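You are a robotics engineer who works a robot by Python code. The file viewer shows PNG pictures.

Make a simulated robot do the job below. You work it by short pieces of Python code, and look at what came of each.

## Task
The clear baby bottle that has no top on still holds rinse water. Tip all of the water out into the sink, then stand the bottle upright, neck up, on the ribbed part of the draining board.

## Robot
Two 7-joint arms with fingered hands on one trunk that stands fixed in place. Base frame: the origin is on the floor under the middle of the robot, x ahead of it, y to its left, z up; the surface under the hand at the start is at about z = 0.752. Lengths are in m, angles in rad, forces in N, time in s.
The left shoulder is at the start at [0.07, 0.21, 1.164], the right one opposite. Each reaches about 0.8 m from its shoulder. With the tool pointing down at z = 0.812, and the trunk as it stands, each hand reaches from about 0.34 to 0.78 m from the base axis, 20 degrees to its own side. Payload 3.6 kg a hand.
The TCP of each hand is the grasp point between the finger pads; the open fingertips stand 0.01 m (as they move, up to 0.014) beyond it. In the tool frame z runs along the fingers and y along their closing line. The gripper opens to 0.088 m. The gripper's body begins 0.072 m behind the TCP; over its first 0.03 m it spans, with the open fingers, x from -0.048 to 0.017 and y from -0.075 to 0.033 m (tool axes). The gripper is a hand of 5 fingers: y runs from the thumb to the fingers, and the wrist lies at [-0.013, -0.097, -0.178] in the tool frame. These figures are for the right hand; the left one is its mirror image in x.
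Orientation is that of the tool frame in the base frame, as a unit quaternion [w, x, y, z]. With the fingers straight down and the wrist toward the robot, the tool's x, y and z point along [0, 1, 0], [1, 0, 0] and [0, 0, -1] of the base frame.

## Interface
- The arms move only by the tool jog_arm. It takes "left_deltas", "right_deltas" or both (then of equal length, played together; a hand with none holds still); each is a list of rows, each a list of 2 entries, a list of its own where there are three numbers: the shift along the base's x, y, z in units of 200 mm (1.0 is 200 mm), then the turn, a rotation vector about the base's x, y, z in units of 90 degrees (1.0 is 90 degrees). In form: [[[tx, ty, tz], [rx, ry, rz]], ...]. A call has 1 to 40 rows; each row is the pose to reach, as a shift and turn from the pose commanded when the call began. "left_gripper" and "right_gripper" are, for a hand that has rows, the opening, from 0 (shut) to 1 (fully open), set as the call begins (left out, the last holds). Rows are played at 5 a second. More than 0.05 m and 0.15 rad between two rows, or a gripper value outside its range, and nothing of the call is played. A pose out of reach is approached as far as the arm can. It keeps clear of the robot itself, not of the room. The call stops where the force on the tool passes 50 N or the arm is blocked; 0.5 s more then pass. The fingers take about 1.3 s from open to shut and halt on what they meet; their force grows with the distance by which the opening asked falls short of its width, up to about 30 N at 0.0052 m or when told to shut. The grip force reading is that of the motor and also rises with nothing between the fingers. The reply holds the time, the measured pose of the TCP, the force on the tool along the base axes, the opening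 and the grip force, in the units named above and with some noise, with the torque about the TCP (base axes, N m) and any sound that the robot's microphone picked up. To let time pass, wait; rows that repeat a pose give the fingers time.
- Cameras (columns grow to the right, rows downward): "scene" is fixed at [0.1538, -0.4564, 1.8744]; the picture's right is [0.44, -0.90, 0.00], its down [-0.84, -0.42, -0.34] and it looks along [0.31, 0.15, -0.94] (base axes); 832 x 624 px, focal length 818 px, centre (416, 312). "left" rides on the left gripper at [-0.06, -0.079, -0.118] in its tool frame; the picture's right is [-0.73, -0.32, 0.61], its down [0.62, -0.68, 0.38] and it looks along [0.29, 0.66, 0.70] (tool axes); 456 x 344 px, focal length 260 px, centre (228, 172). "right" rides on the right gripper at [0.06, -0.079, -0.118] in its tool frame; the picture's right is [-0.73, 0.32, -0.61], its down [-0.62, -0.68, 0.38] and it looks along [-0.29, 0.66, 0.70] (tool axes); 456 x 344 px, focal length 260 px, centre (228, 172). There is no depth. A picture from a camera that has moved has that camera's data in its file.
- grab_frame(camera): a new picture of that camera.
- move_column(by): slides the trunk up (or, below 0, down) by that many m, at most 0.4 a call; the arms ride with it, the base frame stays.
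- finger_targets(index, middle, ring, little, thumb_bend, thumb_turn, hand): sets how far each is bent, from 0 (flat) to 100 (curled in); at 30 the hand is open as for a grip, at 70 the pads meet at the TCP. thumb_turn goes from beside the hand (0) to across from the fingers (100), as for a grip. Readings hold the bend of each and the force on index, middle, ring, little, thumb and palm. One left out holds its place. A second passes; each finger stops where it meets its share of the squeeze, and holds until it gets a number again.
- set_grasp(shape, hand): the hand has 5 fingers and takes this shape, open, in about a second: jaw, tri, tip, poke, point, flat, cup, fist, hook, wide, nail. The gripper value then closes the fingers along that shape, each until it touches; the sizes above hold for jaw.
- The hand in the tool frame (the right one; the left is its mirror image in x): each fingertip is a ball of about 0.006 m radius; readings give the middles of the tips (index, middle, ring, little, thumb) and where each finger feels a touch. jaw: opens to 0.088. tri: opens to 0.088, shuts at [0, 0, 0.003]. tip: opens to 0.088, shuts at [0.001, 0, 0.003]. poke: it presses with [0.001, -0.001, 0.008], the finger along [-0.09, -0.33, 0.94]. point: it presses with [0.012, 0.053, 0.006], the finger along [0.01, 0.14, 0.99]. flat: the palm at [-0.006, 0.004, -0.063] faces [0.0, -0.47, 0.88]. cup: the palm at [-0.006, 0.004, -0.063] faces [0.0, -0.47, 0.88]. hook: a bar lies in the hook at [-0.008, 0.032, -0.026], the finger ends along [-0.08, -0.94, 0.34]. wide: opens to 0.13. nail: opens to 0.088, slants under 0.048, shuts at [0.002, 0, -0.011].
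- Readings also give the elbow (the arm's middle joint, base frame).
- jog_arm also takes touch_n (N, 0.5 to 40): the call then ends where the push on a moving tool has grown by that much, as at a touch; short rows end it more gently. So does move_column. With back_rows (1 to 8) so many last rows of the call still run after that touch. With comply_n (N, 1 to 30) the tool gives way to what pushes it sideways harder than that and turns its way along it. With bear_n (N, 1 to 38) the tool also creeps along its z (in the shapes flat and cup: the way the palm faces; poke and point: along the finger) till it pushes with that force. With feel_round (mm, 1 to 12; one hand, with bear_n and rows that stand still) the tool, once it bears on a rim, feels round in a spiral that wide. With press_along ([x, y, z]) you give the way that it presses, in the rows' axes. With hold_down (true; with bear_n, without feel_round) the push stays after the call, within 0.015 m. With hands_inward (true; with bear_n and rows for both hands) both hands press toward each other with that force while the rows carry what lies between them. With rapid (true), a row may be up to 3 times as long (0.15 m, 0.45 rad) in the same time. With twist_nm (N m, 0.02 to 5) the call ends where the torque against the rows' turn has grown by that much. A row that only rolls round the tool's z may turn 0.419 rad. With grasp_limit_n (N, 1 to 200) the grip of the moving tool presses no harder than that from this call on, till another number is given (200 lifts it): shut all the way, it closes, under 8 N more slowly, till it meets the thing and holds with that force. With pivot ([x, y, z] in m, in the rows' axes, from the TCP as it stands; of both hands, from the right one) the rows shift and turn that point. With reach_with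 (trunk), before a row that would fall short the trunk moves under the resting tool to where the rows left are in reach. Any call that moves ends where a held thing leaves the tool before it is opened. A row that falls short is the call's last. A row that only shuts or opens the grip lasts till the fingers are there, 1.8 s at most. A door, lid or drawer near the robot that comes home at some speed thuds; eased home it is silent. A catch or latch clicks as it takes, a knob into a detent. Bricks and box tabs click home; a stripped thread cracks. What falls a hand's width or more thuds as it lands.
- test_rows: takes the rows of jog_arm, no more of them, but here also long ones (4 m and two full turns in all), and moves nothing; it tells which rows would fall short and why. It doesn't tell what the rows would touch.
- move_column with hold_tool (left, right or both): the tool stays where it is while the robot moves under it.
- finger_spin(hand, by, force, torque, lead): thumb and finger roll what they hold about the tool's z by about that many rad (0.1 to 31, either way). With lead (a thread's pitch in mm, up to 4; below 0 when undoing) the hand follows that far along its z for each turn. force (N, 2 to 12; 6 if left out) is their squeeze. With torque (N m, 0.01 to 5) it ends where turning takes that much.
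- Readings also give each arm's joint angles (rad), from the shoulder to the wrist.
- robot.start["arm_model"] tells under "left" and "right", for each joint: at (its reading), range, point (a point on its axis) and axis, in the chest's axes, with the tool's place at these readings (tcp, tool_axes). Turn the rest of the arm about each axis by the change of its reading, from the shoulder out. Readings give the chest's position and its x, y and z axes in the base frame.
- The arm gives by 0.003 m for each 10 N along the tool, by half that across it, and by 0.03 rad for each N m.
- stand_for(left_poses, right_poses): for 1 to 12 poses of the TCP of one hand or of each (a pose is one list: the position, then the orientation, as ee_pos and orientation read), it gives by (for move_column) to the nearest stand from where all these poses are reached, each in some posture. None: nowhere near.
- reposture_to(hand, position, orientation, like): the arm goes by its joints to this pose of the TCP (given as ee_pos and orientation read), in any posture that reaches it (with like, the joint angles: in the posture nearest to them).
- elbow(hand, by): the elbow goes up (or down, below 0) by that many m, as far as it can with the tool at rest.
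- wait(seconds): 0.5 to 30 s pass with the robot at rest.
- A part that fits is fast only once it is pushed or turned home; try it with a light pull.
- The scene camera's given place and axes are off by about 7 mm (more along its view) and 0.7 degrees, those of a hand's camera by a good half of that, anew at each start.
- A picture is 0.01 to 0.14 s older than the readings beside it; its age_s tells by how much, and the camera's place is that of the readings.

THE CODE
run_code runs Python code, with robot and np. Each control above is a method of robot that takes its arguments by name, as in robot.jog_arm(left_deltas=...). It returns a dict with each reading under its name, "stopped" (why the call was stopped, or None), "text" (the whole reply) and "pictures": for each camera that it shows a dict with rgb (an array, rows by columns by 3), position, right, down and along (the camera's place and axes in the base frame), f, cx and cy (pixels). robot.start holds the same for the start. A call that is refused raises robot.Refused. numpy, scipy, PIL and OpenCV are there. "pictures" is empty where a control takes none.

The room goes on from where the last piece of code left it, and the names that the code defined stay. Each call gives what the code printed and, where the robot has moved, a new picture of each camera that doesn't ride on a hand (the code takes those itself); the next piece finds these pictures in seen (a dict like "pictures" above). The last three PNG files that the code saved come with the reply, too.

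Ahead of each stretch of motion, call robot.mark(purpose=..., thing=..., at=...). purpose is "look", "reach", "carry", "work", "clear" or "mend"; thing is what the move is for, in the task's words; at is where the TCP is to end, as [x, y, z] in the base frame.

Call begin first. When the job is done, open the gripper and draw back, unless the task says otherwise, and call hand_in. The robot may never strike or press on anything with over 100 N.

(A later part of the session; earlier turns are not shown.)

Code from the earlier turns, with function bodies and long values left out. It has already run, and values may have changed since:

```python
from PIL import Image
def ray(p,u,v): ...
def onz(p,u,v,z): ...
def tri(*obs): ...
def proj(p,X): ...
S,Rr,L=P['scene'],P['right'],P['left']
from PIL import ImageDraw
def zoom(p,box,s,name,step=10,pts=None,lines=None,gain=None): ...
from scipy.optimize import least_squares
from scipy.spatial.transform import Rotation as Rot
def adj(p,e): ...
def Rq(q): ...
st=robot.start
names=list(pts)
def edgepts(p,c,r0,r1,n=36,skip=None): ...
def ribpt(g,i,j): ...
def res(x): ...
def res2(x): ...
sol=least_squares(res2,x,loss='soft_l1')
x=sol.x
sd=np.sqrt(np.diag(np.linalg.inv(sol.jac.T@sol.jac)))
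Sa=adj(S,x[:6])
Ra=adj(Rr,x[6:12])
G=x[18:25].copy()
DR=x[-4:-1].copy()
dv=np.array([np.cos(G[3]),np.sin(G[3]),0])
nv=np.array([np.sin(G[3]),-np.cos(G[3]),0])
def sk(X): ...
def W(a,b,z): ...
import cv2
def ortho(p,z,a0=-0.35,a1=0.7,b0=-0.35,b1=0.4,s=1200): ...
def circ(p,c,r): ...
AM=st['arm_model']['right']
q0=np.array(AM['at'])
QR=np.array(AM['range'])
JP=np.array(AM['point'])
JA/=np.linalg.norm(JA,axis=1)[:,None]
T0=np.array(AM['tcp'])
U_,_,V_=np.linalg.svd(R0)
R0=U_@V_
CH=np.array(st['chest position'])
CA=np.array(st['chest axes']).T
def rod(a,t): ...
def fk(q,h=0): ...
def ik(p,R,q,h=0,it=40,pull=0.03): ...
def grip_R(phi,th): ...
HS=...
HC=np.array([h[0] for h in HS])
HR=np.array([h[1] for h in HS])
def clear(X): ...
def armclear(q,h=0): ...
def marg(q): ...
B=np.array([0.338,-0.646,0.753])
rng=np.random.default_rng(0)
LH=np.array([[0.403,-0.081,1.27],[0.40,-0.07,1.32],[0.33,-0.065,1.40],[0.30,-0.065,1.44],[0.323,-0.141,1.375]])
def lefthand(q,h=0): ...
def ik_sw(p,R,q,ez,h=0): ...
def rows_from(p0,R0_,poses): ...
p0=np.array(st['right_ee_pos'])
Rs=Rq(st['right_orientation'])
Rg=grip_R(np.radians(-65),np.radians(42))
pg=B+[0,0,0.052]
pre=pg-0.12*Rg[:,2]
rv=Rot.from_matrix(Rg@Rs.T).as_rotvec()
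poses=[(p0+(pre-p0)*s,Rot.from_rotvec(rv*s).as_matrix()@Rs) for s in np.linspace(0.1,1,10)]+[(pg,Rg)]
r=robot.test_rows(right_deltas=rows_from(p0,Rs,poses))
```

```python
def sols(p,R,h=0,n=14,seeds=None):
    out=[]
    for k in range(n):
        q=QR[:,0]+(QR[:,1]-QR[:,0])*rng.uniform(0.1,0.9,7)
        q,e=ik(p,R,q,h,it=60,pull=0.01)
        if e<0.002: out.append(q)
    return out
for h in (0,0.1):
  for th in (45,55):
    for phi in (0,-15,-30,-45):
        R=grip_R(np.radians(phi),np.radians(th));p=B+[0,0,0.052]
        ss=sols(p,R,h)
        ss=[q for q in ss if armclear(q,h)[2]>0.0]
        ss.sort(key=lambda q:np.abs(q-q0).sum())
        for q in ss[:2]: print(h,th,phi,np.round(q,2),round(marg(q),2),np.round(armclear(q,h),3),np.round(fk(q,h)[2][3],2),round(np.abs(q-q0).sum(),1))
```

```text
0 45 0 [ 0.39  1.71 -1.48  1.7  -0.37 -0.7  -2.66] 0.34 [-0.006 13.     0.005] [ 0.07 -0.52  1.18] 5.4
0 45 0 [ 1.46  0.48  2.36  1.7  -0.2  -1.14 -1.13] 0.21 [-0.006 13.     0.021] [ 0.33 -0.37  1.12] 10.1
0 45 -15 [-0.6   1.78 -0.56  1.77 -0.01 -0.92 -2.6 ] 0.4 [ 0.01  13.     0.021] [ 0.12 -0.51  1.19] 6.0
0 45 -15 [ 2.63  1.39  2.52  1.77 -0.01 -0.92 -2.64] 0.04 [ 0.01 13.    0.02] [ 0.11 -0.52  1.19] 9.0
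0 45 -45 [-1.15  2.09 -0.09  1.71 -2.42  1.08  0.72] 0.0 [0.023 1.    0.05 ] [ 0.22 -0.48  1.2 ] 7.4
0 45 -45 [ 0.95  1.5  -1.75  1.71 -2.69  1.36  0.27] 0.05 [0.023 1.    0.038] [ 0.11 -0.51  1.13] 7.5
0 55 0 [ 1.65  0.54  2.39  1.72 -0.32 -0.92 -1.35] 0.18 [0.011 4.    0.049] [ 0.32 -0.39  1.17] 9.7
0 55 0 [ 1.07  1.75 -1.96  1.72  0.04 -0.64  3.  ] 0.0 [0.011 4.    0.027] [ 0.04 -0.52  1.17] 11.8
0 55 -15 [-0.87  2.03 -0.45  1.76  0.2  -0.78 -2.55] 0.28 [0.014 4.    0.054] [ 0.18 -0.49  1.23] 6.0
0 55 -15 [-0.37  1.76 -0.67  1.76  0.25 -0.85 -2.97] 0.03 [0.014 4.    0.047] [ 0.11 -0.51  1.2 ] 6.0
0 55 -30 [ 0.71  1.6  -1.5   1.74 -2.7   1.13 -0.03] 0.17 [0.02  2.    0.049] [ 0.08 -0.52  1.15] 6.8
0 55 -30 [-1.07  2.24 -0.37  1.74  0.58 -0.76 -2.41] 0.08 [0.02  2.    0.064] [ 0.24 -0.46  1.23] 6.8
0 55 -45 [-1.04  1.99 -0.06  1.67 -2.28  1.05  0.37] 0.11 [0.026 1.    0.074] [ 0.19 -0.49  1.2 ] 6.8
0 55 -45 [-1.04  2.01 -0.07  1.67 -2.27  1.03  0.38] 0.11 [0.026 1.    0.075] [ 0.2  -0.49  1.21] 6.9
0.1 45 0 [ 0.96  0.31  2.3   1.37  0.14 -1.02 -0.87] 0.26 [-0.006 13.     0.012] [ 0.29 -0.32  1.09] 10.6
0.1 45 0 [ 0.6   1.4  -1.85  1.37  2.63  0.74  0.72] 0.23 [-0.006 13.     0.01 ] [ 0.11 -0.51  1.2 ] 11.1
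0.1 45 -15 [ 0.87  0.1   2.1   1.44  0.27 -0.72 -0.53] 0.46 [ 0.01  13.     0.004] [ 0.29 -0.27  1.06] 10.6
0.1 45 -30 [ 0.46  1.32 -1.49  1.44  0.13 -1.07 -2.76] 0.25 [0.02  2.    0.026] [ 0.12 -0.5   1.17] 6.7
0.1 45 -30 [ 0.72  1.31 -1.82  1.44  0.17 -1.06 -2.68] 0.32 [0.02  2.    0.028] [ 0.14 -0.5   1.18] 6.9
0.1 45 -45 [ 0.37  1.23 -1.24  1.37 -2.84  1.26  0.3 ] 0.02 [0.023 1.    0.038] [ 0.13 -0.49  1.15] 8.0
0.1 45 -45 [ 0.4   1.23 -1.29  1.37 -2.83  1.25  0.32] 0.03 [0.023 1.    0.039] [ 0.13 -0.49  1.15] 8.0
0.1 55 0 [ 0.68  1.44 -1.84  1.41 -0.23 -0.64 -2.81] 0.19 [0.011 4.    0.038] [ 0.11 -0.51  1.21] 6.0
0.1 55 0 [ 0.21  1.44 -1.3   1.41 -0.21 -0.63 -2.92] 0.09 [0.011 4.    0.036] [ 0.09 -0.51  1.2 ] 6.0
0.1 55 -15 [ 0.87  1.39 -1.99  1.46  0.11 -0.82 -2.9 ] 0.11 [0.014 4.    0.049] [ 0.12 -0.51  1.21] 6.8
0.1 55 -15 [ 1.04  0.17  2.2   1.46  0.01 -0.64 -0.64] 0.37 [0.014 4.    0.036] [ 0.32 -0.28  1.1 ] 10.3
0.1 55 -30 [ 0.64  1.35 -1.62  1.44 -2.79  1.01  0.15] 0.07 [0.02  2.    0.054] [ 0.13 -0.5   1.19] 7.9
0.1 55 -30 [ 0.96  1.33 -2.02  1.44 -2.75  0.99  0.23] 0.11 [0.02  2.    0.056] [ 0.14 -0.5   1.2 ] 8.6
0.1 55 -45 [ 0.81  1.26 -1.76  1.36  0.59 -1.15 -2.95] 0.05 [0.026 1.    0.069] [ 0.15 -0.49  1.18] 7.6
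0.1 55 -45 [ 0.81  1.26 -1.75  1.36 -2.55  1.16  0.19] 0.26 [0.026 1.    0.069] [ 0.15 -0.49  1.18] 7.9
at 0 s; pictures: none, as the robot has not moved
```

```python
TH=np.radians(42);PHI=np.radians(-68)
Rg=grip_R(PHI,TH);ut=Rg.T@[0,0,1.];at=Rg.T@[np.cos(PHI),np.sin(PHI),0]
GH=0.052;BH=0.10;AOFF=-0.005
mouth_t=ut*(BH-GH)+at*AOFF;bot_t=-ut*GH+at*AOFF
pg=B-Rg@bot_t
qg,e=ik_sw(pg,Rg,np.array([1.3,0,2.1,1.55,0.2,0.2,-0.3]),1.07);print(qg,e,armclear(qg))
def allclear(q,h=0):
    t,R,ps,ax=fk(q,h)
    F=np.array([ps[5]+(ps[3]-ps[5])*s for s in np.linspace(0.15,1,7)])
    Bc=np.array([t+R@(bot_t+ut*s) for s in (0.02,0.05,0.08)])
    return np.concatenate([clear(t+HC@R.T)-HR,clear(F)-0.055,clear(Bc)-0.03])
def pourpose(tau,qprev,tgt,h=0,wz=3):
    def f(q):
        t,R,ps,ax=fk(q,h);u=R@ut;m=t+R@mouth_t;s=sk(m)
        sm=np.minimum(q-QR[:,0],QR[:,1]-q)
        return np.concatenate([[20*(np.arccos(np.clip(u[2],-1,1))-tau)],20*(s[:2]-tgt),[wz*(m[2]-0.82)],60*np.minimum(allclear(q,h)-0.04,0),5*np.minimum(sm-0.3,0),0.5*(q-qprev)])
    return least_squares(f,qprev+[0,0,0,0,0.1*sgn,0,0.1*sgn],bounds=(QR[:,0],QR[:,1])).x
for sgn in (1,-1):
  for h in (0,):
    q,e=ik_sw(pg+[0.01,0.05,0.08],Rg,qg,1.1,h)
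    for tau in (20,40,60,80,100,120,135,150,160):
        q=pourpose(np.radians(tau),q,np.array([-0.05,0.04]),h)
        t,R,ps,ax=fk(q,h);u=R@ut
        print(sgn,tau,np.round(q,2),'m',np.round(sk(t+R@mouth_t),3),'az',round(np.degrees(np.arctan2(u[1],u[0]))),'cl',round(allclear(q,h).min(),3),allclear(q,h).argmin(),'down_t',np.round(R.T@[0,0,-1],2),'el',np.round(ps[3],2),round(lefthand(q,h),2))
```

```text
[ 1.3026  0.0034  2.1039  1.4775  0.4369  0.3022 -0.4901] 1.5635935942723337e-14 (np.float64(0.02190763705082478), 1, np.float64(0.042840086010524574))
1 20 [ 1.64 -0.11  2.15  1.71  0.9   0.5  -0.99] m [-0.051  0.041  0.9  ] az -126 cl 0.04 22 down_t [-0.55  0.26  0.79] el [ 0.38 -0.2   1.17] 0.04
1 40 [ 1.79  0.06  2.25  1.67  1.08  0.57 -0.92] m [-0.05   0.04   0.886] az -153 cl 0.04 22 down_t [-0.35  0.55  0.76] el [ 0.37 -0.25  1.21] 0.06
1 60 [ 1.84  0.23  2.27  1.61  1.34  0.76 -0.88] m [-0.05   0.04   0.867] az -167 cl 0.04 1 down_t [-0.01  0.68  0.74] el [ 0.36 -0.3   1.23] 0.1
1 80 [ 1.89  0.41  2.27  1.6   1.62  1.   -0.91] m [-0.05   0.04   0.858] az -179 cl 0.047 0 down_t [0.39 0.62 0.69] el [ 0.34 -0.35  1.23] 0.12
1 100 [ 2.09  0.57  2.28  1.74  1.87  1.12 -1.04] m [-0.051  0.041  0.887] az 166 cl 0.058 14 down_t [0.7  0.48 0.52] el [ 0.29 -0.39  1.27] 0.14
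1 120 [ 2.51  0.92  2.28  1.81  1.83  1.12 -1.34] m [-0.051  0.04   0.91 ] az 158 cl 0.04 14 down_t [0.92 0.28 0.27] el [ 0.19 -0.47  1.29] 0.19
1 135 [ 2.68  1.09  2.27  1.85  1.85  1.14 -1.82] m [-0.045  0.048  0.914] az 169 cl 0.039 13 down_t [ 0.92  0.4  -0.04] el [ 0.14 -0.49  1.27] 0.22
1 150 [ 2.76  1.21  2.32  1.8   1.86  1.25 -2.02] m [-0.03   0.072  0.94 ] az 174 cl 0.038 13 down_t [ 0.89  0.35 -0.3 ] el [ 0.12 -0.5   1.24] 0.24
1 160 [ 2.81  1.35  2.38  1.71  1.78  1.31 -2.07] m [-0.02   0.085  0.944] az 177 cl 0.036 13 down_t [ 0.86  0.25 -0.44] el [ 0.11 -0.51  1.2 ] 0.25
-1 20 [ 1.64 -0.11  2.15  1.71  0.9   0.5  -0.99] m [-0.051  0.041  0.9  ] az -126 cl 0.04 22 down_t [-0.55  0.26  0.79] el [ 0.38 -0.2   1.17] 0.04
-1 40 [ 1.79  0.06  2.25  1.67  1.08  0.57 -0.92] m [-0.05   0.04   0.886] az -153 cl 0.04 22 down_t [-0.35  0.55  0.76] el [ 0.37 -0.25  1.21] 0.06
-1 60 [ 1.84  0.23  2.27  1.61  1.34  0.76 -0.88] m [-0.05   0.04   0.867] az -167 cl 0.04 1 down_t [-0.01  0.68  0.74] el [ 0.36 -0.3   1.23] 0.1
-1 80 [ 1.89  0.41  2.27  1.6   1.62  1.   -0.91] m [-0.05   0.04   0.858] az -179 cl 0.047 0 down_t [0.39 0.62 0.69] el [ 0.34 -0.35  1.23] 0.12
-1 100 [ 2.09  0.57  2.28  1.74  1.87  1.12 -1.04] m [-0.051  0.041  0.887] az 166 cl 0.058 14 down_t [0.7  0.48 0.52] el [ 0.29 -0.39  1.27] 0.14
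-1 120 [ 2.51  0.92  2.28  1.81  1.83  1.12 -1.34] m [-0.051  0.04   0.91 ] az 158 cl 0.04 14 down_t [0.92 0.28 0.27] el [ 0.19 -0.47  1.29] 0.19
-1 135 [ 2.68  1.09  2.27  1.85  1.85  1.14 -1.82] m [-0.045  0.048  0.914] az 169 cl 0.039 13 down_t [ 0.92  0.4  -0.04] el [ 0.14 -0.49  1.27] 0.22
-1 150 [ 2.76  1.21  2.32  1.8   1.86  1.25 -2.02] m [-0.03   0.072  0.94 ] az 174 cl 0.038 13 down_t [ 0.89  0.35 -0.3 ] el [ 0.12 -0.5   1.24] 0.24
-1 160 [ 2.81  1.35  2.38  1.71  1.78  1.31 -2.07] m [-0.02   0.085  0.944] az 177 cl 0.036 13 down_t [ 0.86  0.25 -0.44] el [ 0.11 -0.51  1.2 ] 0.25
at 0 s; pictures: none, as the robot has not moved
```

```python
def Rz(a): return rod(np.array([0,0,1.]),a)
def pourR(tau,alpha,yaw): return Rz(yaw)@rod(np.array([np.cos(alpha),np.sin(alpha),0]),tau)@Rg
def track(q,p,R,h=0,pull=0.0): return ik(p,R,q,h,it=12,pull=pull)
def simpour(alpha,yawf,tgt=(-0.03,0.03),tmax=155,h=0,cl=0.035,verbose=False,pull=0.003):
    q=qg.copy()
    for s in np.linspace(0,1,5): q,e=track(q,pg+[0,0,0.08*s],Rg,h,pull)
    z=0.90;out=[];trav=0
    for tau in np.radians(np.arange(0,tmax+1,tmax/12)):
        R=pourR(tau,alpha,yawf*tau/np.radians(tmax))
        zz=max(z-0.01,0.86)
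        for k in range(25):
            p=W(tgt[0],tgt[1],zz)-R@mouth_t
            q2,e=track(q,p,R,h,pull);c=allclear(q2,h)
            if c.min()>=cl: break
            zz+=max(0.005,cl-c.min())
        z=zz;trav+=np.abs(q2-q).sum();q=q2;out.append((np.degrees(tau),z,marg(q),e,lefthand(q,h)))
        if verbose: print(round(np.degrees(tau)),round(z,3),np.round(q,2),round(e,3),c.argmin(),np.round(fk(q,h)[2][3],2),np.round(R.T@[0,0,-1],2))
    o=np.array(out);return o[8,1],o[-1,1],o[:,2].min(),o[:,3].max(),o[:,4].min(),trav
for alpha in (-70,-90,-110,-130,-150):
    for yaw in (-20,0,20,40):
        print(alpha,yaw,np.round(simpour(np.radians(alpha),np.radians(yaw)),3))
```

```text
-70 -20 [0.927 1.035 0.    0.111 0.022 9.826]
-70 0 [0.927 1.031 0.    0.064 0.023 9.577]
-70 20 [ 0.924  1.028  0.     0.056  0.022 10.378]
-70 40 [ 0.915  1.033  0.     0.093  0.02  11.4  ]
-90 -20 [0.971 1.023 0.014 0.    0.018 6.669]
-90 0 [0.98  1.043 0.    0.012 0.007 8.222]
-90 20 [0.983 1.061 0.    0.144 0.02  9.74 ]
-90 40 [0.985 1.06  0.    0.11  0.015 9.787]
-110 -20 [1.239 1.262 0.    0.045 0.026 9.305]
-110 0 [1.01  1.023 0.    0.004 0.038 5.502]
-110 20 [ 1.03   1.043  0.068  0.    -0.001  5.911]
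-110 40 [ 1.038  1.066  0.     0.003 -0.001  7.161]
-130 -20 [1.241 1.279 0.    0.027 0.052 9.432]
-130 0 [1.237 1.269 0.    0.045 0.041 9.631]
-130 20 [ 1.25   1.31   0.     0.055 -0.003 10.728]
-130 40 [1.239 1.209 0.    0.046 0.014 7.695]
-150 -20 [ 1.288  1.397  0.     0.18   0.052 10.664]
-150 0 [ 1.301  1.359  0.     0.042  0.052 10.167]
-150 20 [ 1.322  1.306  0.     0.047  0.052 10.307]
-150 40 [ 1.324  1.334  0.     0.056  0.042 10.811]
at 0 s; pictures: none, as the robot has not moved
```

```python
print(simpour(np.radians(-90),np.radians(-20),verbose=True))
print(simpour(np.radians(-110),np.radians(10),verbose=True))
print(simpour(np.radians(-95),np.radians(-20),verbose=True,h=0.1))
print(simpour(np.radians(-90),np.radians(-35),verbose=True,h=0.0))
```

```text
0 0.9 [ 1.45 -0.3   2.09  1.73  0.44  0.39 -0.47] 0.0 22 [ 0.37 -0.14  1.11] [-0.74 -0.    0.67]
13 0.898 [ 1.51 -0.27  2.16  1.77  0.55  0.24 -0.42] 0.0 22 [ 0.37 -0.15  1.13] [-0.78  0.21  0.59]
26 0.893 [ 1.57 -0.23  2.25  1.81  0.64  0.06 -0.36] 0.0 22 [ 0.37 -0.16  1.15] [-0.78  0.4   0.48]
39 0.893 [ 1.65 -0.17  2.35  1.85  0.7  -0.14 -0.3 ] 0.0 13 [ 0.38 -0.18  1.17] [-0.74  0.58  0.35]
52 0.908 [ 1.76 -0.09  2.45  1.92  0.69 -0.36 -0.22] 0.0 13 [ 0.38 -0.2   1.2 ] [-0.66  0.73  0.2 ]
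65 0.924 [ 1.84 -0.03  2.51  1.97  0.66 -0.55 -0.08] 0.0 13 [ 0.37 -0.22  1.23] [-0.55  0.84  0.04]
78 0.942 [ 1.89  0.    2.54  2.02  0.64 -0.72  0.07] 0.0 13 [ 0.37 -0.23  1.24] [-0.41  0.91 -0.13]
90 0.954 [ 1.9   0.02  2.55  2.04  0.67 -0.88  0.24] 0.0 13 [ 0.37 -0.23  1.24] [-0.25  0.93 -0.28]
103 0.971 [ 1.91  0.01  2.55  2.05  0.72 -1.01  0.39] 0.0 13 [ 0.37 -0.23  1.24] [-0.07  0.9  -0.43]
116 0.987 [ 1.9  -0.    2.55  2.05  0.8  -1.13  0.54] 0.0 13 [ 0.37 -0.23  1.24] [ 0.1   0.83 -0.55]
129 1.001 [ 1.89 -0.02  2.54  2.03  0.91 -1.22  0.68] 0.0 13 [ 0.37 -0.22  1.24] [ 0.28  0.72 -0.64]
142 1.012 [ 1.86 -0.04  2.53  1.99  1.05 -1.29  0.81] 0.0 13 [ 0.37 -0.21  1.23] [ 0.43  0.57 -0.7 ]
155 1.023 [ 1.83 -0.07  2.5   1.94  1.2  -1.35  0.92] 0.0 13 [ 0.37 -0.21  1.22] [ 0.57  0.39 -0.72]
(np.float64(0.9706219327782531), np.float64(1.0234475067182505), np.float64(0.013525557980102576), np.float64(3.3232956689164304e-13), np.float64(0.01833553381394587), np.float64(6.66876538979101))
0 0.9 [ 1.45 -0.3   2.09  1.73  0.44  0.39 -0.47] 0.0 22 [ 0.37 -0.14  1.11] [-0.74 -0.    0.67]
13 0.907 [ 1.44 -0.32  2.1   1.79  0.54  0.22 -0.37] 0.0 15 [ 0.37 -0.14  1.11] [-0.82  0.17  0.54]
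26 0.925 [ 1.48 -0.34  2.11  1.87  0.63  0.04 -0.29] 0.0 13 [ 0.37 -0.13  1.12] [-0.86  0.32  0.39]
39 0.945 [ 1.52 -0.35  2.14  1.93  0.71 -0.14 -0.21] 0.0 13 [ 0.37 -0.13  1.13] [-0.86  0.47  0.21]
52 0.966 [ 1.56 -0.34  2.17  1.98  0.77 -0.31 -0.12] 0.0 13 [ 0.37 -0.13  1.15] [-0.81  0.58  0.02]
65 0.985 [ 1.59 -0.33  2.19  2.01  0.83 -0.46 -0.01] 0.0 13 [ 0.37 -0.13  1.16] [-0.72  0.67 -0.16]
78 0.996 [ 1.59 -0.33  2.2   2.02  0.91 -0.6   0.11] 0.0 13 [ 0.37 -0.13  1.15] [-0.6   0.73 -0.34]
90 1.01 [ 1.59 -0.32  2.2   2.01  1.   -0.71  0.23] 0.0 13 [ 0.37 -0.14  1.15] [-0.44  0.74 -0.5 ]
103 1.02 [ 1.58 -0.32  2.2   2.    1.1  -0.81  0.34] 0.0 13 [ 0.37 -0.14  1.15] [-0.26  0.72 -0.64]
116 1.028 [ 1.57 -0.31  2.2   1.96  1.22 -0.89  0.45] 0.0 13 [ 0.37 -0.14  1.15] [-0.07  0.67 -0.74]
129 1.031 [ 1.55 -0.3   2.2   1.92  1.35 -0.97  0.55] 0.0 13 [ 0.37 -0.14  1.14] [ 0.12  0.58 -0.81]
142 1.031 [ 1.54 -0.29  2.19  1.87  1.48 -1.04  0.65] 0.0 13 [ 0.37 -0.15  1.14] [ 0.31  0.46 -0.83]
155 1.021 [ 1.51 -0.27  2.2   1.79  1.62 -1.1   0.75] 0.0 15 [ 0.37 -0.15  1.13] [ 0.48  0.31 -0.82]
(np.float64(1.0204906984321565), np.float64(1.0207207543674213), np.float64(0.05590689980690838), np.float64(7.539841577208378e-14), np.float64(0.0102840896143441), np.float64(5.68215166101781))
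0 0.9 [ 1.15 -0.25  2.04  1.44  0.52  0.48 -0.31] 0.0 22 [ 0.34 -0.16  1.13] [-0.74 -0.    0.67]
13 0.898 [ 1.17 -0.25  2.06  1.48  0.63  0.33 -0.22] 0.0 22 [ 0.34 -0.16  1.13] [-0.79  0.2   0.58]
26 0.893 [ 1.17 -0.25  2.09  1.51  0.73  0.19 -0.12] 0.0 22 [ 0.34 -0.16  1.13] [-0.8   0.39  0.46]
39 0.904 [ 1.21 -0.26  2.14  1.57  0.82  0.03 -0.05] 0.0 13 [ 0.35 -0.16  1.14] [-0.77  0.56  0.31]
52 0.918 [ 1.27 -0.25  2.2   1.64  0.89 -0.15  0.03] 0.0 13 [ 0.36 -0.16  1.16] [-0.7   0.7   0.15]
65 0.934 [ 1.32 -0.24  2.25  1.69  0.94 -0.32  0.14] 0.0 13 [ 0.36 -0.16  1.17] [-0.59  0.8  -0.02]
78 0.951 [ 1.35 -0.24  2.27  1.72  1.   -0.45  0.26] 0.0 13 [ 0.36 -0.16  1.18] [-0.46  0.87 -0.18]
90 0.967 [ 1.35 -0.25  2.26  1.74  1.1  -0.56  0.37] 0.0 13 [ 0.36 -0.15  1.18] [-0.3   0.89 -0.34]
103 0.977 [ 1.33 -0.26  2.25  1.73  1.25 -0.66  0.45] 0.0 13 [ 0.36 -0.15  1.18] [-0.12  0.87 -0.48]
116 0.993 [ 1.33 -0.27  2.24  1.72  1.39 -0.75  0.52] 0.0 13 [ 0.36 -0.15  1.18] [ 0.06  0.8  -0.6 ]
129 0.999 [ 1.3  -0.26  2.23  1.66  1.56 -0.85  0.57] 0.0 13 [ 0.36 -0.15  1.17] [ 0.23  0.69 -0.68]
142 1.006 [ 1.29 -0.24  2.22  1.6   1.71 -0.96  0.62] 0.0 13 [ 0.36 -0.16  1.16] [ 0.4   0.55 -0.74]
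155 1.001 [ 1.25 -0.21  2.22  1.49  1.88 -1.09  0.66] 0.0 13 [ 0.35 -0.17  1.15] [ 0.55  0.38 -0.75]
(np.float64(0.9768755862316446), np.float64(1.0012540749885395), np.float64(0.13123527182117617), np.float64(5.384519535064584e-12), np.float64(0.08678336510170556), np.float64(5.909120445174133))
0 0.9 [ 1.45 -0.3   2.09  1.73  0.44  0.39 -0.47] 0.0 22 [ 0.37 -0.14  1.11] [-0.74 -0.    0.67]
13 0.898 [ 1.5  -0.28  2.15  1.76  0.55  0.27 -0.4 ] 0.0 22 [ 0.37 -0.15  1.13] [-0.78  0.21  0.59]
26 0.893 [ 1.54 -0.25  2.21  1.78  0.65  0.13 -0.33] 0.0 22 [ 0.37 -0.16  1.14] [-0.78  0.4   0.48]
39 0.888 [ 1.58 -0.21  2.28  1.8   0.75 -0.03 -0.25] 0.0 2 [ 0.38 -0.17  1.15] [-0.74  0.58  0.35]
52 0.895 [ 1.65 -0.16  2.36  1.84  0.8  -0.2  -0.16] 0.0 13 [ 0.38 -0.18  1.17] [-0.66  0.73  0.2 ]
65 0.909 [ 1.72 -0.12  2.42  1.88  0.83 -0.37 -0.05] 0.0 13 [ 0.38 -0.19  1.19] [-0.55  0.84  0.04]
78 0.926 [ 1.76 -0.11  2.45  1.92  0.86 -0.52  0.09] 0.0 13 [ 0.38 -0.19  1.2 ] [-0.41  0.91 -0.13]
90 0.943 [ 1.77 -0.12  2.45  1.94  0.93 -0.64  0.23] 0.0 13 [ 0.38 -0.19  1.21] [-0.25  0.93 -0.28]
103 0.958 [ 1.77 -0.14  2.44  1.93  1.03 -0.74  0.35] 0.0 13 [ 0.38 -0.19  1.2 ] [-0.07  0.9  -0.43]
116 0.971 [ 1.74 -0.16  2.42  1.91  1.18 -0.83  0.45] 0.0 13 [ 0.38 -0.18  1.2 ] [ 0.1   0.83 -0.55]
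129 0.98 [ 1.7  -0.18  2.4   1.86  1.34 -0.92  0.52] 0.0 13 [ 0.38 -0.18  1.18] [ 0.28  0.72 -0.64]
142 0.985 [ 1.66 -0.18  2.38  1.79  1.51 -1.02  0.57] 0.0 13 [ 0.38 -0.18  1.17] [ 0.43  0.57 -0.7 ]
155 0.986 [ 1.6  -0.17  2.36  1.69  1.69 -1.13  0.62] 0.0 15 [ 0.38 -0.18  1.15] [ 0.57  0.39 -0.72]
(np.float64(0.9581636653271011), np.float64(0.9863357004648498), np.float64(0.10285449574284167), np.float64(1.0709173492171034e-12), np.float64(0.006029291975436335), np.float64(6.300618696777241))
at 0 s; pictures: none, as the robot has not moved
```

```python
for tgt in [(-0.06,0.06),(-0.09,0.08)]:
  for alpha in (-85,-95,-105):
    for yaw in (-15,-30,-45):
        print(tgt,alpha,yaw,np.round(simpour(np.radians(alpha),np.radians(yaw),tgt=tgt),3))
```

```text
(-0.06, 0.06) -85 -15 [0.946 1.013 0.    0.01  0.053 7.724]
(-0.06, 0.06) -85 -30 [0.929 0.961 0.    0.005 0.054 6.756]
(-0.06, 0.06) -85 -45 [0.881 0.926 0.009 0.    0.056 6.442]
(-0.06, 0.06) -95 -15 [0.954 0.953 0.109 0.    0.057 6.166]
(-0.06, 0.06) -95 -30 [0.923 0.957 0.232 0.    0.064 5.53 ]
(-0.06, 0.06) -95 -45 [0.994 1.228 0.085 0.    0.021 9.769]
(-0.06, 0.06) -105 -15 [0.981 0.994 0.114 0.    0.072 5.574]
(-0.06, 0.06) -105 -30 [ 1.264  1.234  0.077  0.    -0.009  9.79 ]
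(-0.06, 0.06) -105 -45 [1.259 1.249 0.104 0.    0.043 8.896]
(-0.09, 0.08) -85 -15 [0.919 0.983 0.    0.012 0.082 7.94 ]
(-0.09, 0.08) -85 -30 [0.932 0.913 0.    0.007 0.082 7.774]
(-0.09, 0.08) -85 -45 [0.944 0.909 0.003 0.    0.064 7.292]
(-0.09, 0.08) -95 -15 [0.939 0.914 0.012 0.    0.082 6.999]
(-0.09, 0.08) -95 -30 [0.949 0.914 0.164 0.    0.056 6.662]
(-0.09, 0.08) -95 -45 [0.951 0.921 0.233 0.    0.042 7.354]
(-0.09, 0.08) -105 -15 [0.95  0.95  0.303 0.    0.053 6.061]
(-0.09, 0.08) -105 -30 [ 1.262  1.258  0.181  0.     0.007 10.46 ]
(-0.09, 0.08) -105 -45 [1.263 1.283 0.209 0.    0.06  9.678]
at 0 s; pictures: none, as the robot has not moved
```

```python
def jointpath(qa,qb,n=16):
    for s in np.linspace(0,1,n):
        q=qa+(qb-qa)*s;t,R,ps,ax=fk(q)
        pa,pb=fk(qa)[0],fk(qb)[0];v=pb-pa;dl=np.linalg.norm(t-pa-np.clip((t-pa)@v/(v@v),0,1)*v)
        print(round(s,2),np.round(t,3),np.round(sk(t),2),'off',round(dl,2),np.round(armclear(q),3),round(lefthand(q),3),np.round(ps[3],2))
for back,up in ((0.10,0.05),):
    pre=pg-back*Rg[:,2]+[0,0,up]
    qpre,e=ik_sw(pre,Rg,qg,1.10);print(pre,qpre,e)
    jointpath(q0,qpre)
    qpre2,e=ik_sw(pre,Rg,qg,1.15);print(pre,qpre2,e)
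    jointpath(q0,qpre2)
```

```text
[ 0.312  -0.5817  0.9219] [ 1.3734 -0.3527  1.8246  2.0065  1.3172  0.4347 -1.4005] 4.0156546305971305e-16
0.0 [ 0.341 -0.398  1.256] [ 0.06 -0.1   1.26] off 0.0 [0.2   2.    0.251] 0.086 [-0.   -0.48  1.29]
0.07 [ 0.342 -0.33   1.294] [ 0.11 -0.15  1.29] off 0.08 [0.276 2.    0.239] 0.078 [ 0.02 -0.5   1.26]
0.13 [ 0.316 -0.276  1.343] [ 0.13 -0.2   1.34] off 0.15 [0.348 8.    0.228] 0.005 [ 0.05 -0.51  1.22]
0.2 [ 0.266 -0.246  1.395] [ 0.11 -0.26  1.39] off 0.22 [ 0.366 13.     0.214] -0.021 [ 0.08 -0.52  1.19]
0.27 [ 0.198 -0.243  1.438] [ 0.07 -0.31  1.44] off 0.28 [ 0.368 13.     0.196] 0.018 [ 0.12 -0.52  1.16]
0.33 [ 0.124 -0.269  1.465] [-0.   -0.34  1.47] off 0.33 [ 0.362 13.     0.178] 0.089 [ 0.15 -0.51  1.14]
0.4 [ 0.054 -0.319  1.47 ] [-0.09 -0.36  1.47] off 0.37 [ 0.349 13.     0.151] 0.167 [ 0.19 -0.49  1.11]
0.47 [-0.002 -0.387  1.45 ] [-0.18 -0.35  1.45] off 0.39 [ 0.327 13.     0.134] 0.239 [ 0.22 -0.47  1.1 ]
0.53 [-0.035 -0.463  1.406] [-0.25 -0.32  1.41] off 0.41 [ 0.298 13.     0.121] 0.23 [ 0.26 -0.44  1.08]
0.6 [-0.041 -0.537  1.343] [-0.31 -0.27  1.34] off 0.42 [ 0.262 13.     0.111] 0.217 [ 0.29 -0.41  1.07]
0.67 [-0.02  -0.6    1.268] [-0.34 -0.21  1.27] off 0.4 [ 0.223 13.     0.105] 0.204 [ 0.32 -0.37  1.07]
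0.73 [ 0.026 -0.644  1.187] [-0.34 -0.15  1.19] off 0.35 [ 0.184 13.     0.104] 0.188 [ 0.34 -0.32  1.07]
0.8 [ 0.09  -0.664  1.108] [-0.31 -0.09  1.11] off 0.28 [ 0.151 13.     0.104] 0.157 [ 0.36 -0.28  1.07]
0.87 [ 0.164 -0.66   1.035] [-0.25 -0.04  1.04] off 0.2 [0.092 5.    0.111] 0.125 [ 0.37 -0.23  1.08]
0.93 [ 0.241 -0.631  0.973] [-0.18 -0.    0.97] off 0.1 [0.047 1.    0.111] 0.09 [ 0.37 -0.18  1.09]
1.0 [ 0.312 -0.582  0.922] [-0.09  0.01  0.92] off 0.0 [0.071 0.    0.086] 0.062 [ 0.36 -0.13  1.1 ]
[ 0.312  -0.5817  0.9219] [ 1.5607 -0.2878  2.0146  2.0064  0.9697  0.2531 -1.1568] 7.844151781741414e-12
0.0 [ 0.341 -0.398  1.256] [ 0.06 -0.1   1.26] off 0.0 [0.2   2.    0.251] 0.086 [-0.   -0.48  1.29]
0.07 [ 0.343 -0.332  1.303] [ 0.11 -0.15  1.3 ] off 0.08 [0.279 2.    0.24 ] 0.078 [ 0.02 -0.5   1.26]
0.13 [ 0.315 -0.28   1.36 ] [ 0.12 -0.2   1.36] off 0.16 [0.358 8.    0.228] 0.01 [ 0.05 -0.51  1.23]
0.2 [ 0.26  -0.25   1.416] [ 0.11 -0.26  1.42] off 0.23 [ 0.388 13.     0.216] 0.001 [ 0.08 -0.52  1.2 ]
0.27 [ 0.185 -0.248  1.461] [ 0.05 -0.32  1.46] off 0.3 [ 0.396 13.     0.2  ] 0.047 [ 0.11 -0.52  1.17]
0.33 [ 0.102 -0.273  1.486] [-0.02 -0.36  1.49] off 0.35 [ 0.394 13.     0.186] 0.123 [ 0.15 -0.51  1.15]
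0.4 [ 0.023 -0.323  1.484] [-0.11 -0.38  1.48] off 0.4 [ 0.383 13.     0.162] 0.204 [ 0.18 -0.5   1.13]
0.47 [-0.04  -0.391  1.456] [-0.21 -0.37  1.46] off 0.43 [ 0.363 13.     0.15 ] 0.238 [ 0.22 -0.48  1.11]
0.53 [-0.078 -0.467  1.403] [-0.29 -0.34  1.4 ] off 0.45 [ 0.334 13.     0.142] 0.225 [ 0.26 -0.45  1.1 ]
0.6 [-0.086 -0.541  1.331] [-0.34 -0.3   1.33] off 0.45 [ 0.298 13.     0.137] 0.211 [ 0.29 -0.42  1.1 ]
0.67 [-0.062 -0.604  1.25 ] [-0.37 -0.24  1.25] off 0.43 [ 0.255 13.     0.137] 0.195 [ 0.32 -0.38  1.1 ]
0.73 [-0.011 -0.647  1.165] [-0.37 -0.17  1.17] off 0.38 [ 0.206 13.     0.14 ] 0.178 [ 0.34 -0.34  1.1 ]
0.8 [ 0.061 -0.668  1.086] [-0.33 -0.1   1.09] off 0.3 [0.138 5.    0.15 ] 0.146 [ 0.36 -0.29  1.11]
0.87 [ 0.145 -0.662  1.018] [-0.27 -0.05  1.02] off 0.21 [0.08  5.    0.144] 0.103 [ 0.37 -0.25  1.12]
0.93 [ 0.232 -0.632  0.963] [-0.18 -0.01  0.96] off 0.1 [0.04  2.    0.119] 0.059 [ 0.38 -0.2   1.14]
1.0 [ 0.312 -0.582  0.922] [-0.09  0.01  0.92] off 0.0 [0.071 0.    0.094] 0.021 [ 0.37 -0.15  1.15]
at 0 s; pictures: none, as the robot has not moved
```

```python
HR[13]=0.05;HR[12]=0.046
def setgrasp(phi,th,gh=0.052,aoff=-0.005):
    global Rg,ut,at,mouth_t,bot_t,pg,PHI,TH
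    PHI,TH=np.radians(phi),np.radians(th)
    Rg=grip_R(PHI,TH);ut=Rg.T@[0,0,1.];at=Rg.T@[np.cos(PHI),np.sin(PHI),0]
    mouth_t=ut*(BH-gh)+at*aoff;bot_t=-ut*gh+at*aoff;pg=B-Rg@bot_t
def allclear(q,h=0):
    t,R,ps,ax=fk(q,h)
    F=np.array([ps[5]+(ps[3]-ps[5])*s for s in np.linspace(0.15,1,7)])
    Bc=np.array([t+R@(bot_t+ut*s) for s in (0.02,0.05,0.08)])
    return np.concatenate([clear(t+HC@R.T)-HR,clear(F)-0.045,clear(Bc)-0.03])
for h in (0,0.1):
 for phi,th in ((-20,45),(-30,45),(-40,45),(-25,50)):
  setgrasp(phi,th)
  for ez in (1.12,1.16,1.2):
    q,e=ik_sw(pg,Rg,np.array([0.46,1.32,-1.49,1.44,0.13,-1.07,-2.76]),ez,h)
    c=allclear(q,h)
    print(h,phi,th,ez,np.round(q,2),round(e,3),'wrist',np.round(c[10:15].min(),3),'fore',np.round(c[15:22].min(),3),np.round(fk(q,h)[2][3],2),round(marg(q),2))
```

```text
0 -20 45 1.12 [ 1.62  1.68 -2.48  1.76  0.07 -1.   -3.  ] 0.0 wrist 0.027 fore 0.027 [ 0.06 -0.52  1.14] 0.0
0 -20 45 1.16 [ 0.43  1.64 -1.38  1.76  0.09 -0.99 -2.88] 0.0 wrist 0.027 fore 0.031 [ 0.08 -0.52  1.16] 0.13
0 -20 45 1.2 [-0.9   1.9  -0.34  1.76  0.12 -0.95 -2.47] 0.0 wrist 0.027 fore 0.04 [ 0.16 -0.5   1.2 ] 0.25
0 -30 45 1.12 [ 1.71  1.59 -2.57  1.75  0.23 -1.15 -2.93] 0.0 wrist 0.035 fore 0.035 [ 0.08 -0.52  1.14] 0.0
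0 -30 45 1.16 [-0.77  1.65 -0.18  1.75  0.27 -1.13 -2.82] 0.0 wrist 0.035 fore 0.039 [ 0.11 -0.52  1.16] 0.18
0 -30 45 1.2 [-1.03  1.97 -0.21  1.75  0.36 -1.02 -2.45] 0.0 wrist 0.035 fore 0.047 [ 0.18 -0.5   1.2 ] 0.12
0 -40 45 1.12 [-0.18  1.49 -0.57  1.71  0.34 -1.32 -2.97] 0.0 wrist 0.047 fore 0.043 [ 0.09 -0.51  1.12] 0.03
0 -40 45 1.16 [ 1.69  1.49 -2.57  1.71  0.42 -1.26 -2.84] 0.0 wrist 0.047 fore 0.047 [ 0.12 -0.51  1.15] 0.0
0 -40 45 1.2 [ 1.69  1.49 -2.57  1.71  0.42 -1.26 -2.84] 0.0 wrist 0.047 fore 0.047 [ 0.12 -0.51  1.15] 0.0
0 -25 50 1.12 [-0.02  1.63 -0.88  1.75  0.29 -1.04 -3.  ] 0.001 wrist 0.042 fore 0.047 [ 0.09 -0.52  1.16] 0.0
0 -25 50 1.16 [-0.04  1.63 -0.86  1.75  0.29 -1.04 -3.  ] 0.0 wrist 0.042 fore 0.047 [ 0.09 -0.52  1.16] 0.0
0 -25 50 1.2 [-0.84  1.87 -0.3   1.75  0.34 -0.96 -2.69] 0.0 wrist 0.042 fore 0.055 [ 0.15 -0.51  1.2 ] 0.31
0.1 -20 45 1.12 [-0.26  1.24 -0.58  1.43 -0.12 -0.92 -3.  ] 0.0 wrist 0.027 fore 0.026 [ 0.06 -0.5   1.15] 0.0
0.1 -20 45 1.16 [-0.1   1.29 -0.82  1.43 -0.09 -0.93 -2.91] 0.0 wrist 0.027 fore 0.03 [ 0.08 -0.5   1.16] 0.1
0.1 -20 45 1.2 [ 1.13  1.27 -2.42  1.43  0.04 -0.94 -2.47] 0.0 wrist 0.027 fore 0.04 [ 0.16 -0.5   1.2 ] 0.14
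0.1 -30 45 1.12 [-0.11  1.22 -0.69  1.42  0.02 -1.07 -3.  ] 0.0 wrist 0.035 fore 0.032 [ 0.08 -0.49  1.14] 0.0
0.1 -30 45 1.16 [ 0.19  1.29 -1.13  1.42  0.09 -1.07 -2.86] 0.0 wrist 0.035 fore 0.037 [ 0.1  -0.5   1.16] 0.14
0.1 -30 45 1.2 [ 1.23  1.19 -2.53  1.42  0.28 -1.   -2.46] 0.0 wrist 0.035 fore 0.046 [ 0.18 -0.49  1.2 ] 0.04
0.1 -40 45 1.12 [ 0.01  1.17 -0.76  1.38  0.13 -1.21 -3.  ] 0.0 wrist 0.047 fore 0.041 [ 0.09 -0.49  1.13] 0.0
0.1 -40 45 1.16 [ 0.48  1.26 -1.43  1.38  0.28 -1.17 -2.8 ] 0.0 wrist 0.047 fore 0.048 [ 0.13 -0.49  1.16] 0.2
0.1 -40 45 1.2 [ 1.27  1.12 -2.57  1.38  0.52 -1.05 -2.46] 0.0 wrist 0.047 fore 0.056 [ 0.2  -0.48  1.2 ] 0.0
0.1 -25 50 1.12 [ 0.11  1.32 -1.02  1.43  0.12 -0.98 -3.  ] 0.001 wrist 0.042 fore 0.046 [ 0.1  -0.5   1.17] 0.0
0.1 -25 50 1.16 [ 0.11  1.32 -1.03  1.43  0.12 -0.98 -3.  ] 0.0 wrist 0.042 fore 0.047 [ 0.1  -0.5   1.17] 0.0
0.1 -25 50 1.2 [ 1.06  1.31 -2.23  1.43  0.22 -0.94 -2.71] 0.0 wrist 0.042 fore 0.054 [ 0.15 -0.5   1.2 ] 0.29
at 0 s; pictures: none, as the robot has not moved
```

```python
setgrasp(-68,42)
qg,e=ik_sw(pg,Rg,np.array([1.3,0,2.1,1.55,0.2,0.2,-0.3]),1.07)
pre=pg-0.10*Rg[:,2]+[0,0,0.02]
qpre,e=ik_sw(pre,Rg,qg,1.06);print(pre,qpre,e,allclear(qpre)[:22].min())
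N=10
def cost(X):
    Q=np.vstack([q0,X.reshape(N-1,7),qpre]);F=[fk(q) for q in Q];r=[]
    Pp=np.array([f[0] for f in F])
    r+=list(1.0*np.diff(Q,axis=0).ravel())+list(2*np.diff(Q,2,axis=0).ravel())
    r+=list(14*np.diff(Pp,axis=0).ravel())+list(20*np.diff(Pp,2,axis=0).ravel())
    for i in range(N): r+=list(1.5*Rot.from_matrix(F[i+1][1]@F[i][1].T).as_rotvec())
    for i,q in enumerate(Q[1:-1]):
        sm=np.minimum(q-QR[:,0],QR[:,1]-q);r+=list(6*np.minimum(sm-0.2,0))
        r.append(40*min(allclear(q)[:22].min()-0.07,0));r.append(30*min(lefthand(q)-0.04,0))
    return np.array(r)
X0=np.array([q0+(qpre-q0)*s for s in np.linspace(0,1,N+1)[1:-1]]).ravel()
import time;t_=time.time()
so=least_squares(cost,X0,max_nfev=25);print(time.time()-t_,so.cost)
QA=np.vstack([q0,so.x.reshape(N-1,7),qpre])
for q in QA:
    t,R,ps,ax=fk(q);print(np.round(q,2),np.round(t,3),np.round(sk(t)[:2],2),np.round(R[:,2],2),round(allclear(q)[:22].min(),3),round(lefthand(q),3),np.round(ps[3],2))
```

```text
[ 0.312  -0.5817  0.8919] [ 1.2266 -0.3623  1.7667  1.9558  1.4074  0.4997 -1.3646] 6.809232270107577e-12 0.06501776677851619
16.378284454345703 13.049799561197645
[ 0.72  2.06 -0.06  1.98 -1.11  1.41 -2.8 ] [ 0.341 -0.398  1.256] [ 0.06 -0.1 ] [ 0. -0. -1.] 0.2 0.086 [-0.   -0.48  1.29]
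[ 0.71  1.86 -0.01  1.72 -0.84  1.29 -2.81] [ 0.381 -0.383  1.309] [ 0.1  -0.08] [ 0.13  0.52 -0.84] 0.226 0.136 [ 0.04 -0.5   1.25]
[ 0.68  1.5   0.11  1.52 -0.58  1.26 -2.8 ] [ 0.401 -0.382  1.351] [ 0.11 -0.07] [ 0.02  0.93 -0.37] 0.198 0.132 [ 0.11 -0.52  1.17]
[ 0.72  1.    0.25  1.43 -0.35  1.24 -2.75] [ 0.399 -0.399  1.371] [ 0.1  -0.06] [-0.35  0.9   0.25] 0.069 0.15 [ 0.2  -0.47  1.06]
[ 0.85  0.48  0.4   1.41 -0.16  1.24 -2.63] [ 0.387 -0.43   1.366] [ 0.07 -0.04] [-0.78  0.37  0.51] 0.059 0.16 [ 0.29 -0.36  1.01]
[ 0.99  0.08  0.6   1.46  0.03  1.25 -2.46] [ 0.371 -0.468  1.329] [ 0.03 -0.03] [-0.94 -0.22  0.26] 0.061 0.177 [ 0.34 -0.25  1.02]
[ 1.05 -0.12  0.76  1.55  0.23  1.24 -2.23] [ 0.354 -0.505  1.262] [-0.01 -0.01] [-0.85 -0.51 -0.1 ] 0.074 0.138 [ 0.35 -0.19  1.03]
[ 1.1  -0.22  0.93  1.64  0.47  1.22 -2.  ] [ 0.34  -0.539  1.179] [-0.04  0.  ] [-0.65 -0.61 -0.45] 0.085 0.122 [ 0.35 -0.17  1.04]
[ 1.16 -0.27  1.14  1.74  0.75  1.14 -1.78] [ 0.329 -0.567  1.086] [-0.07  0.01] [-0.36 -0.6  -0.71] 0.068 0.112 [ 0.35 -0.15  1.06]
[ 1.22 -0.31  1.42  1.86  1.06  0.92 -1.58] [ 0.32  -0.583  0.989] [-0.09  0.02] [-0.02 -0.59 -0.81] 0.07 0.098 [ 0.36 -0.14  1.07]
[ 1.23 -0.36  1.77  1.96  1.41  0.5  -1.36] [ 0.312 -0.582  0.892] [-0.09  0.01] [ 0.28 -0.69 -0.67] 0.065 0.102 [ 0.35 -0.13  1.06]
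at 0 s; pictures: none, as the robot has not moved
```

```python
def ik_j3(p,R,q,j3,h=0):
    def f(q):
        t,Rc,ps,ax=fk(q,h)
        return np.concatenate([(p-t)*10,3*Rot.from_matrix(R@Rc.T).as_rotvec(),[0.1*(q[2]-j3)]])
    s=least_squares(f,np.clip(q,QR[:,0]+1e-3,QR[:,1]-1e-3),bounds=(QR[:,0],QR[:,1]));return s.x,np.linalg.norm(s.fun[:6])/10
for h in (0.12,0.16,0.2):
 for phi,th in ((-25,45),(-35,45),(-45,45)):
  setgrasp(phi,th)
  for j3 in (-0.6,0,0.6,1.2):
    q,e=ik_j3(pg,Rg,np.array([0.1,0.8,j3,1.1,0.0,-0.8,-2.0]),j3,h)
    c=allclear(q,h)
    print(h,phi,th,np.round(q,2),round(e,3),'wrist',np.round(c[10:15].min(),3),'fore',np.round(c[15:22].min(),3),np.round(fk(q,h)[2][3],2),round(marg(q),2))
```

```text
0.12 -25 45 [-0.14  1.17 -0.68  1.34 -0.09 -0.97 -3.  ] 0.0 wrist 0.03 fore 0.029 [ 0.07 -0.49  1.15] 0.0
0.12 -25 45 [-0.15  1.16 -0.67  1.34 -0.09 -0.97 -3.  ] 0.001 wrist 0.03 fore 0.028 [ 0.07 -0.49  1.15] 0.0
0.12 -25 45 [-0.16  1.16 -0.66  1.35 -0.1  -0.97 -3.  ] 0.002 wrist 0.029 fore 0.028 [ 0.07 -0.48  1.15] 0.0
0.12 -25 45 [-0.16  1.16 -0.64  1.35 -0.1  -0.96 -3.  ] 0.003 wrist 0.028 fore 0.027 [ 0.07 -0.48  1.15] 0.0
0.12 -35 45 [-0.02  1.13 -0.75  1.32  0.04 -1.11 -3.  ] 0.0 wrist 0.04 fore 0.036 [ 0.09 -0.48  1.14] 0.0
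0.12 -35 45 [-0.02  1.13 -0.74  1.32  0.03 -1.11 -3.  ] 0.001 wrist 0.04 fore 0.035 [ 0.09 -0.48  1.14] 0.0
0.12 -35 45 [-0.03  1.13 -0.73  1.32  0.03 -1.11 -3.  ] 0.002 wrist 0.039 fore 0.035 [ 0.09 -0.48  1.14] 0.0
0.12 -35 45 [-0.04  1.13 -0.72  1.32  0.02 -1.11 -3.  ] 0.003 wrist 0.038 fore 0.034 [ 0.09 -0.48  1.14] 0.0
0.12 -45 45 [ 0.09  1.08 -0.78  1.26  0.14 -1.24 -3.  ] 0.0 wrist 0.055 fore 0.047 [ 0.11 -0.47  1.13] 0.0
0.12 -45 45 [ 0.08  1.08 -0.77  1.26  0.13 -1.24 -3.  ] 0.001 wrist 0.054 fore 0.046 [ 0.1  -0.47  1.13] 0.0
0.12 -45 45 [ 0.07  1.08 -0.76  1.27  0.13 -1.24 -3.  ] 0.002 wrist 0.054 fore 0.045 [ 0.1  -0.47  1.13] 0.0
0.12 -45 45 [ 0.06  1.08 -0.75  1.27  0.12 -1.24 -3.  ] 0.003 wrist 0.053 fore 0.045 [ 0.1  -0.47  1.12] 0.0
0.16 -25 45 [-0.06  1.03 -0.7   1.15 -0.18 -0.89 -3.  ] 0.0 wrist 0.03 fore 0.028 [ 0.08 -0.46  1.15] 0.0
0.16 -25 45 [-0.07  1.02 -0.69  1.15 -0.19 -0.88 -3.  ] 0.001 wrist 0.03 fore 0.027 [ 0.08 -0.46  1.15] 0.0
0.16 -25 45 [-0.08  1.02 -0.68  1.15 -0.2  -0.88 -3.  ] 0.002 wrist 0.029 fore 0.027 [ 0.08 -0.46  1.15] 0.0
0.16 -25 45 [-0.08  1.02 -0.67  1.15 -0.2  -0.88 -3.  ] 0.002 wrist 0.029 fore 0.026 [ 0.08 -0.46  1.15] 0.0
0.16 -35 45 [ 0.04  1.   -0.77  1.12 -0.05 -1.03 -3.  ] 0.0 wrist 0.04 fore 0.035 [ 0.1  -0.46  1.14] 0.0
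0.16 -35 45 [ 0.04  1.   -0.76  1.12 -0.05 -1.03 -3.  ] 0.001 wrist 0.04 fore 0.035 [ 0.1  -0.46  1.14] 0.0
0.16 -35 45 [ 0.03  0.99 -0.75  1.12 -0.06 -1.03 -3.  ] 0.002 wrist 0.039 fore 0.034 [ 0.1  -0.46  1.14] 0.0
0.16 -35 45 [ 0.02  0.99 -0.74  1.12 -0.06 -1.03 -3.  ] 0.002 wrist 0.039 fore 0.033 [ 0.1  -0.46  1.14] 0.0
0.16 -45 45 [ 0.14  0.95 -0.8   1.05  0.06 -1.15 -3.  ] 0.0 wrist 0.055 fore 0.046 [ 0.12 -0.45  1.13] 0.0
0.16 -45 45 [ 0.13  0.95 -0.79  1.06  0.05 -1.15 -3.  ] 0.001 wrist 0.054 fore 0.045 [ 0.12 -0.45  1.13] 0.0
0.16 -45 45 [ 0.13  0.95 -0.78  1.06  0.05 -1.15 -3.  ] 0.002 wrist 0.054 fore 0.045 [ 0.12 -0.45  1.13] 0.0
0.16 -45 45 [ 0.12  0.95 -0.77  1.06  0.04 -1.15 -3.  ] 0.002 wrist 0.053 fore 0.044 [ 0.11 -0.45  1.13] 0.0
0.2 -25 45 [ 0.01  0.86 -0.66  0.89 -0.33 -0.76 -3.  ] 0.0 wrist 0.03 fore 0.027 [ 0.1  -0.43  1.15] 0.0
0.2 -25 45 [ 0.    0.85 -0.65  0.89 -0.34 -0.76 -3.  ] 0.001 wrist 0.03 fore 0.026 [ 0.09 -0.43  1.15] 0.0
0.2 -25 45 [-0.    0.85 -0.64  0.89 -0.35 -0.76 -3.  ] 0.002 wrist 0.029 fore 0.025 [ 0.09 -0.43  1.15] 0.0
0.2 -25 45 [-0.01  0.85 -0.62  0.88 -0.36 -0.76 -3.  ] 0.003 wrist 0.029 fore 0.024 [ 0.09 -0.43  1.15] 0.0
0.2 -35 45 [ 0.11  0.84 -0.75  0.85 -0.16 -0.9  -3.  ] 0.0 wrist 0.04 fore 0.034 [ 0.12 -0.42  1.15] 0.0
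0.2 -35 45 [ 0.1   0.83 -0.74  0.85 -0.17 -0.9  -3.  ] 0.001 wrist 0.04 fore 0.034 [ 0.11 -0.42  1.15] 0.0
0.2 -35 45 [ 0.1   0.83 -0.73  0.85 -0.18 -0.9  -3.  ] 0.002 wrist 0.039 fore 0.033 [ 0.11 -0.42  1.15] 0.0
0.2 -35 45 [ 0.09  0.83 -0.71  0.85 -0.19 -0.9  -3.  ] 0.003 wrist 0.039 fore 0.032 [ 0.11 -0.42  1.15] 0.0
0.2 -45 45 [ 0.21  0.79 -0.8   0.77 -0.04 -1.01 -3.  ] 0.0 wrist 0.055 fore 0.045 [ 0.14 -0.41  1.14] 0.0
0.2 -45 45 [ 0.2   0.79 -0.78  0.77 -0.05 -1.01 -3.  ] 0.001 wrist 0.054 fore 0.045 [ 0.14 -0.41  1.14] 0.0
0.2 -45 45 [ 0.2   0.78 -0.77  0.77 -0.06 -1.01 -3.  ] 0.002 wrist 0.053 fore 0.044 [ 0.14 -0.41  1.14] 0.0
0.2 -45 45 [ 0.19  0.78 -0.76  0.77 -0.07 -1.01 -3.  ] 0.003 wrist 0.053 fore 0.043 [ 0.14 -0.41  1.14] 0.0
at 0 s; pictures: none, as the robot has not moved
```

```python
def ikn(p,R,q,h=0,it=14,pull=0.02):
    q=q.copy()
    for k in range(it):
        t,Rc,ps,ax=fk(q,h)
        e=np.concatenate([p-t,0.3*Rot.from_matrix(R@Rc.T).as_rotvec()])
        J=np.vstack([np.cross(ax,t-ps).T,0.3*ax.T])
        Ji=J.T@np.linalg.inv(J@J.T+1e-4*np.eye(6))
        g=np.maximum(0.45-(q-QR[:,0]),0)-np.maximum(0.45-(QR[:,1]-q),0)
        dq=Ji@e+(np.eye(7)-Ji@J)@(0.3*g)*(k<it-4)
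        m=np.abs(dq).max()
        if m>0.3: dq*=0.3/m
        q=np.clip(q+dq,QR[:,0],QR[:,1])
    t,Rc,ps,ax=fk(q,h)
    return q,np.linalg.norm(np.concatenate([p-t,0.3*Rot.from_matrix(R@Rc.T).as_rotvec()]))
def track(q,p,R,h=0,pull=0): return ikn(p,R,q,h)
setgrasp(-28,48)
p0,Rs=fk(q0)[:2]
for h in (0,0.1):
    q=q0.copy();pre=pg-0.12*Rg[:,2];rv=Rot.from_matrix(Rg@Rs.T).as_rotvec()
    for s in np.linspace(0.1,1,10):
        pp=p0+[0,0,h]+(pre-p0-[0,0,h])*s+np.array([0.06,-0.03,0])*np.sin(np.pi*s)
        q,e=track(q,pp,Rot.from_rotvec(rv*s).as_matrix()@Rs,h);print(np.round(q,2),round(e,3),np.round(allclear(q,h)[:22].min(),3),np.round(fk(q,h)[2][3],2))
    for s in (0.5,1): q,e=track(q,pre+(pg-pre)*s,Rg,h);print(np.round(q,2),round(e,3),np.round(allclear(q,h)[10:22].min(),3),np.round(fk(q,h)[2][3],2))
```

```text
[ 0.82  2.19 -0.36  2.07 -1.18  1.14 -2.69] 0.0 0.151 [-0.04 -0.47  1.3 ]
[ 0.91  2.2  -0.56  2.14 -1.38  1.01 -2.45] 0.0 0.107 [-0.05 -0.47  1.29]
[ 0.97  2.19 -0.75  2.2  -1.63  0.92 -2.17] 0.0 0.076 [-0.05 -0.47  1.27]
[ 1.02  2.18 -0.93  2.24 -1.91  0.87 -1.84] 0.0 0.065 [-0.05 -0.47  1.26]
[ 1.07  2.16 -1.11  2.27 -2.18  0.89 -1.5 ] 0.0 0.063 [-0.05 -0.48  1.25]
[ 1.12  2.14 -1.29  2.29 -2.42  0.95 -1.18] 0.0 0.09 [-0.05 -0.48  1.23]
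[ 1.17  2.12 -1.47  2.3  -2.62  1.03 -0.88] 0.0 0.124 [-0.05 -0.49  1.22]
[ 1.18  2.09 -1.62  2.29 -2.76  1.11 -0.59] 0.0 0.077 [-0.05 -0.49  1.21]
[ 1.15  2.04 -1.74  2.26 -2.85  1.18 -0.29] 0.0 0.035 [-0.04 -0.5   1.21]
[ 1.07  1.98 -1.81  2.2  -2.86  1.23  0.01] 0.005 0.008 [-0.02 -0.5   1.21]
[ 1.01  1.79 -1.81  1.99 -2.86  1.18  0.09] 0.006 0.03 [ 0.03 -0.52  1.18]
[ 0.98  1.6  -1.84  1.75 -2.86  1.11  0.14] 0.002 0.04 [ 0.08 -0.52  1.15]
[ 0.84  2.19 -0.4   2.1  -1.2   1.12 -2.67] 0.0 0.202 [-0.04 -0.47  1.4 ]
[ 0.95  2.18 -0.64  2.18 -1.44  0.98 -2.43] 0.0 0.146 [-0.05 -0.47  1.38]
[ 0.99  2.19 -0.86  2.24 -1.73  0.86 -2.11] 0.0 0.097 [-0.05 -0.47  1.37]
[ 1.03  2.17 -1.07  2.27 -2.07  0.81 -1.73] 0.0 0.063 [-0.05 -0.48  1.36]
[ 1.09  2.12 -1.3   2.29 -2.4   0.84 -1.36] 0.0 0.05 [-0.05 -0.49  1.34]
[ 1.22  2.07 -1.56  2.27 -2.67  0.93 -1.05] 0.0 0.071 [-0.04 -0.49  1.31]
[ 1.33  2.03 -1.81  2.24 -2.86  1.02 -0.75] 0.004 0.115 [-0.04 -0.5   1.28]
[ 1.37  1.96 -2.01  2.18 -2.86  1.11 -0.42] 0.051 0.075 [-0.02 -0.5   1.27]
[ 1.23  1.84 -2.08  2.1  -2.86  1.18 -0.04] 0.07 0.026 [ 0.01 -0.51  1.27]
[ 1.07  1.71 -2.09  1.98 -2.86  1.21  0.32] 0.061 -0.005 [ 0.05 -0.52  1.26]
[ 1.07  1.5  -2.14  1.73 -2.86  1.12  0.4 ] 0.041 0.03 [ 0.1  -0.51  1.23]
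[ 1.03  1.29 -2.2   1.43 -2.86  0.99  0.48] 0.014 0.04 [ 0.15 -0.5   1.2 ]
at 0 s; pictures: none, as the robot has not moved
```

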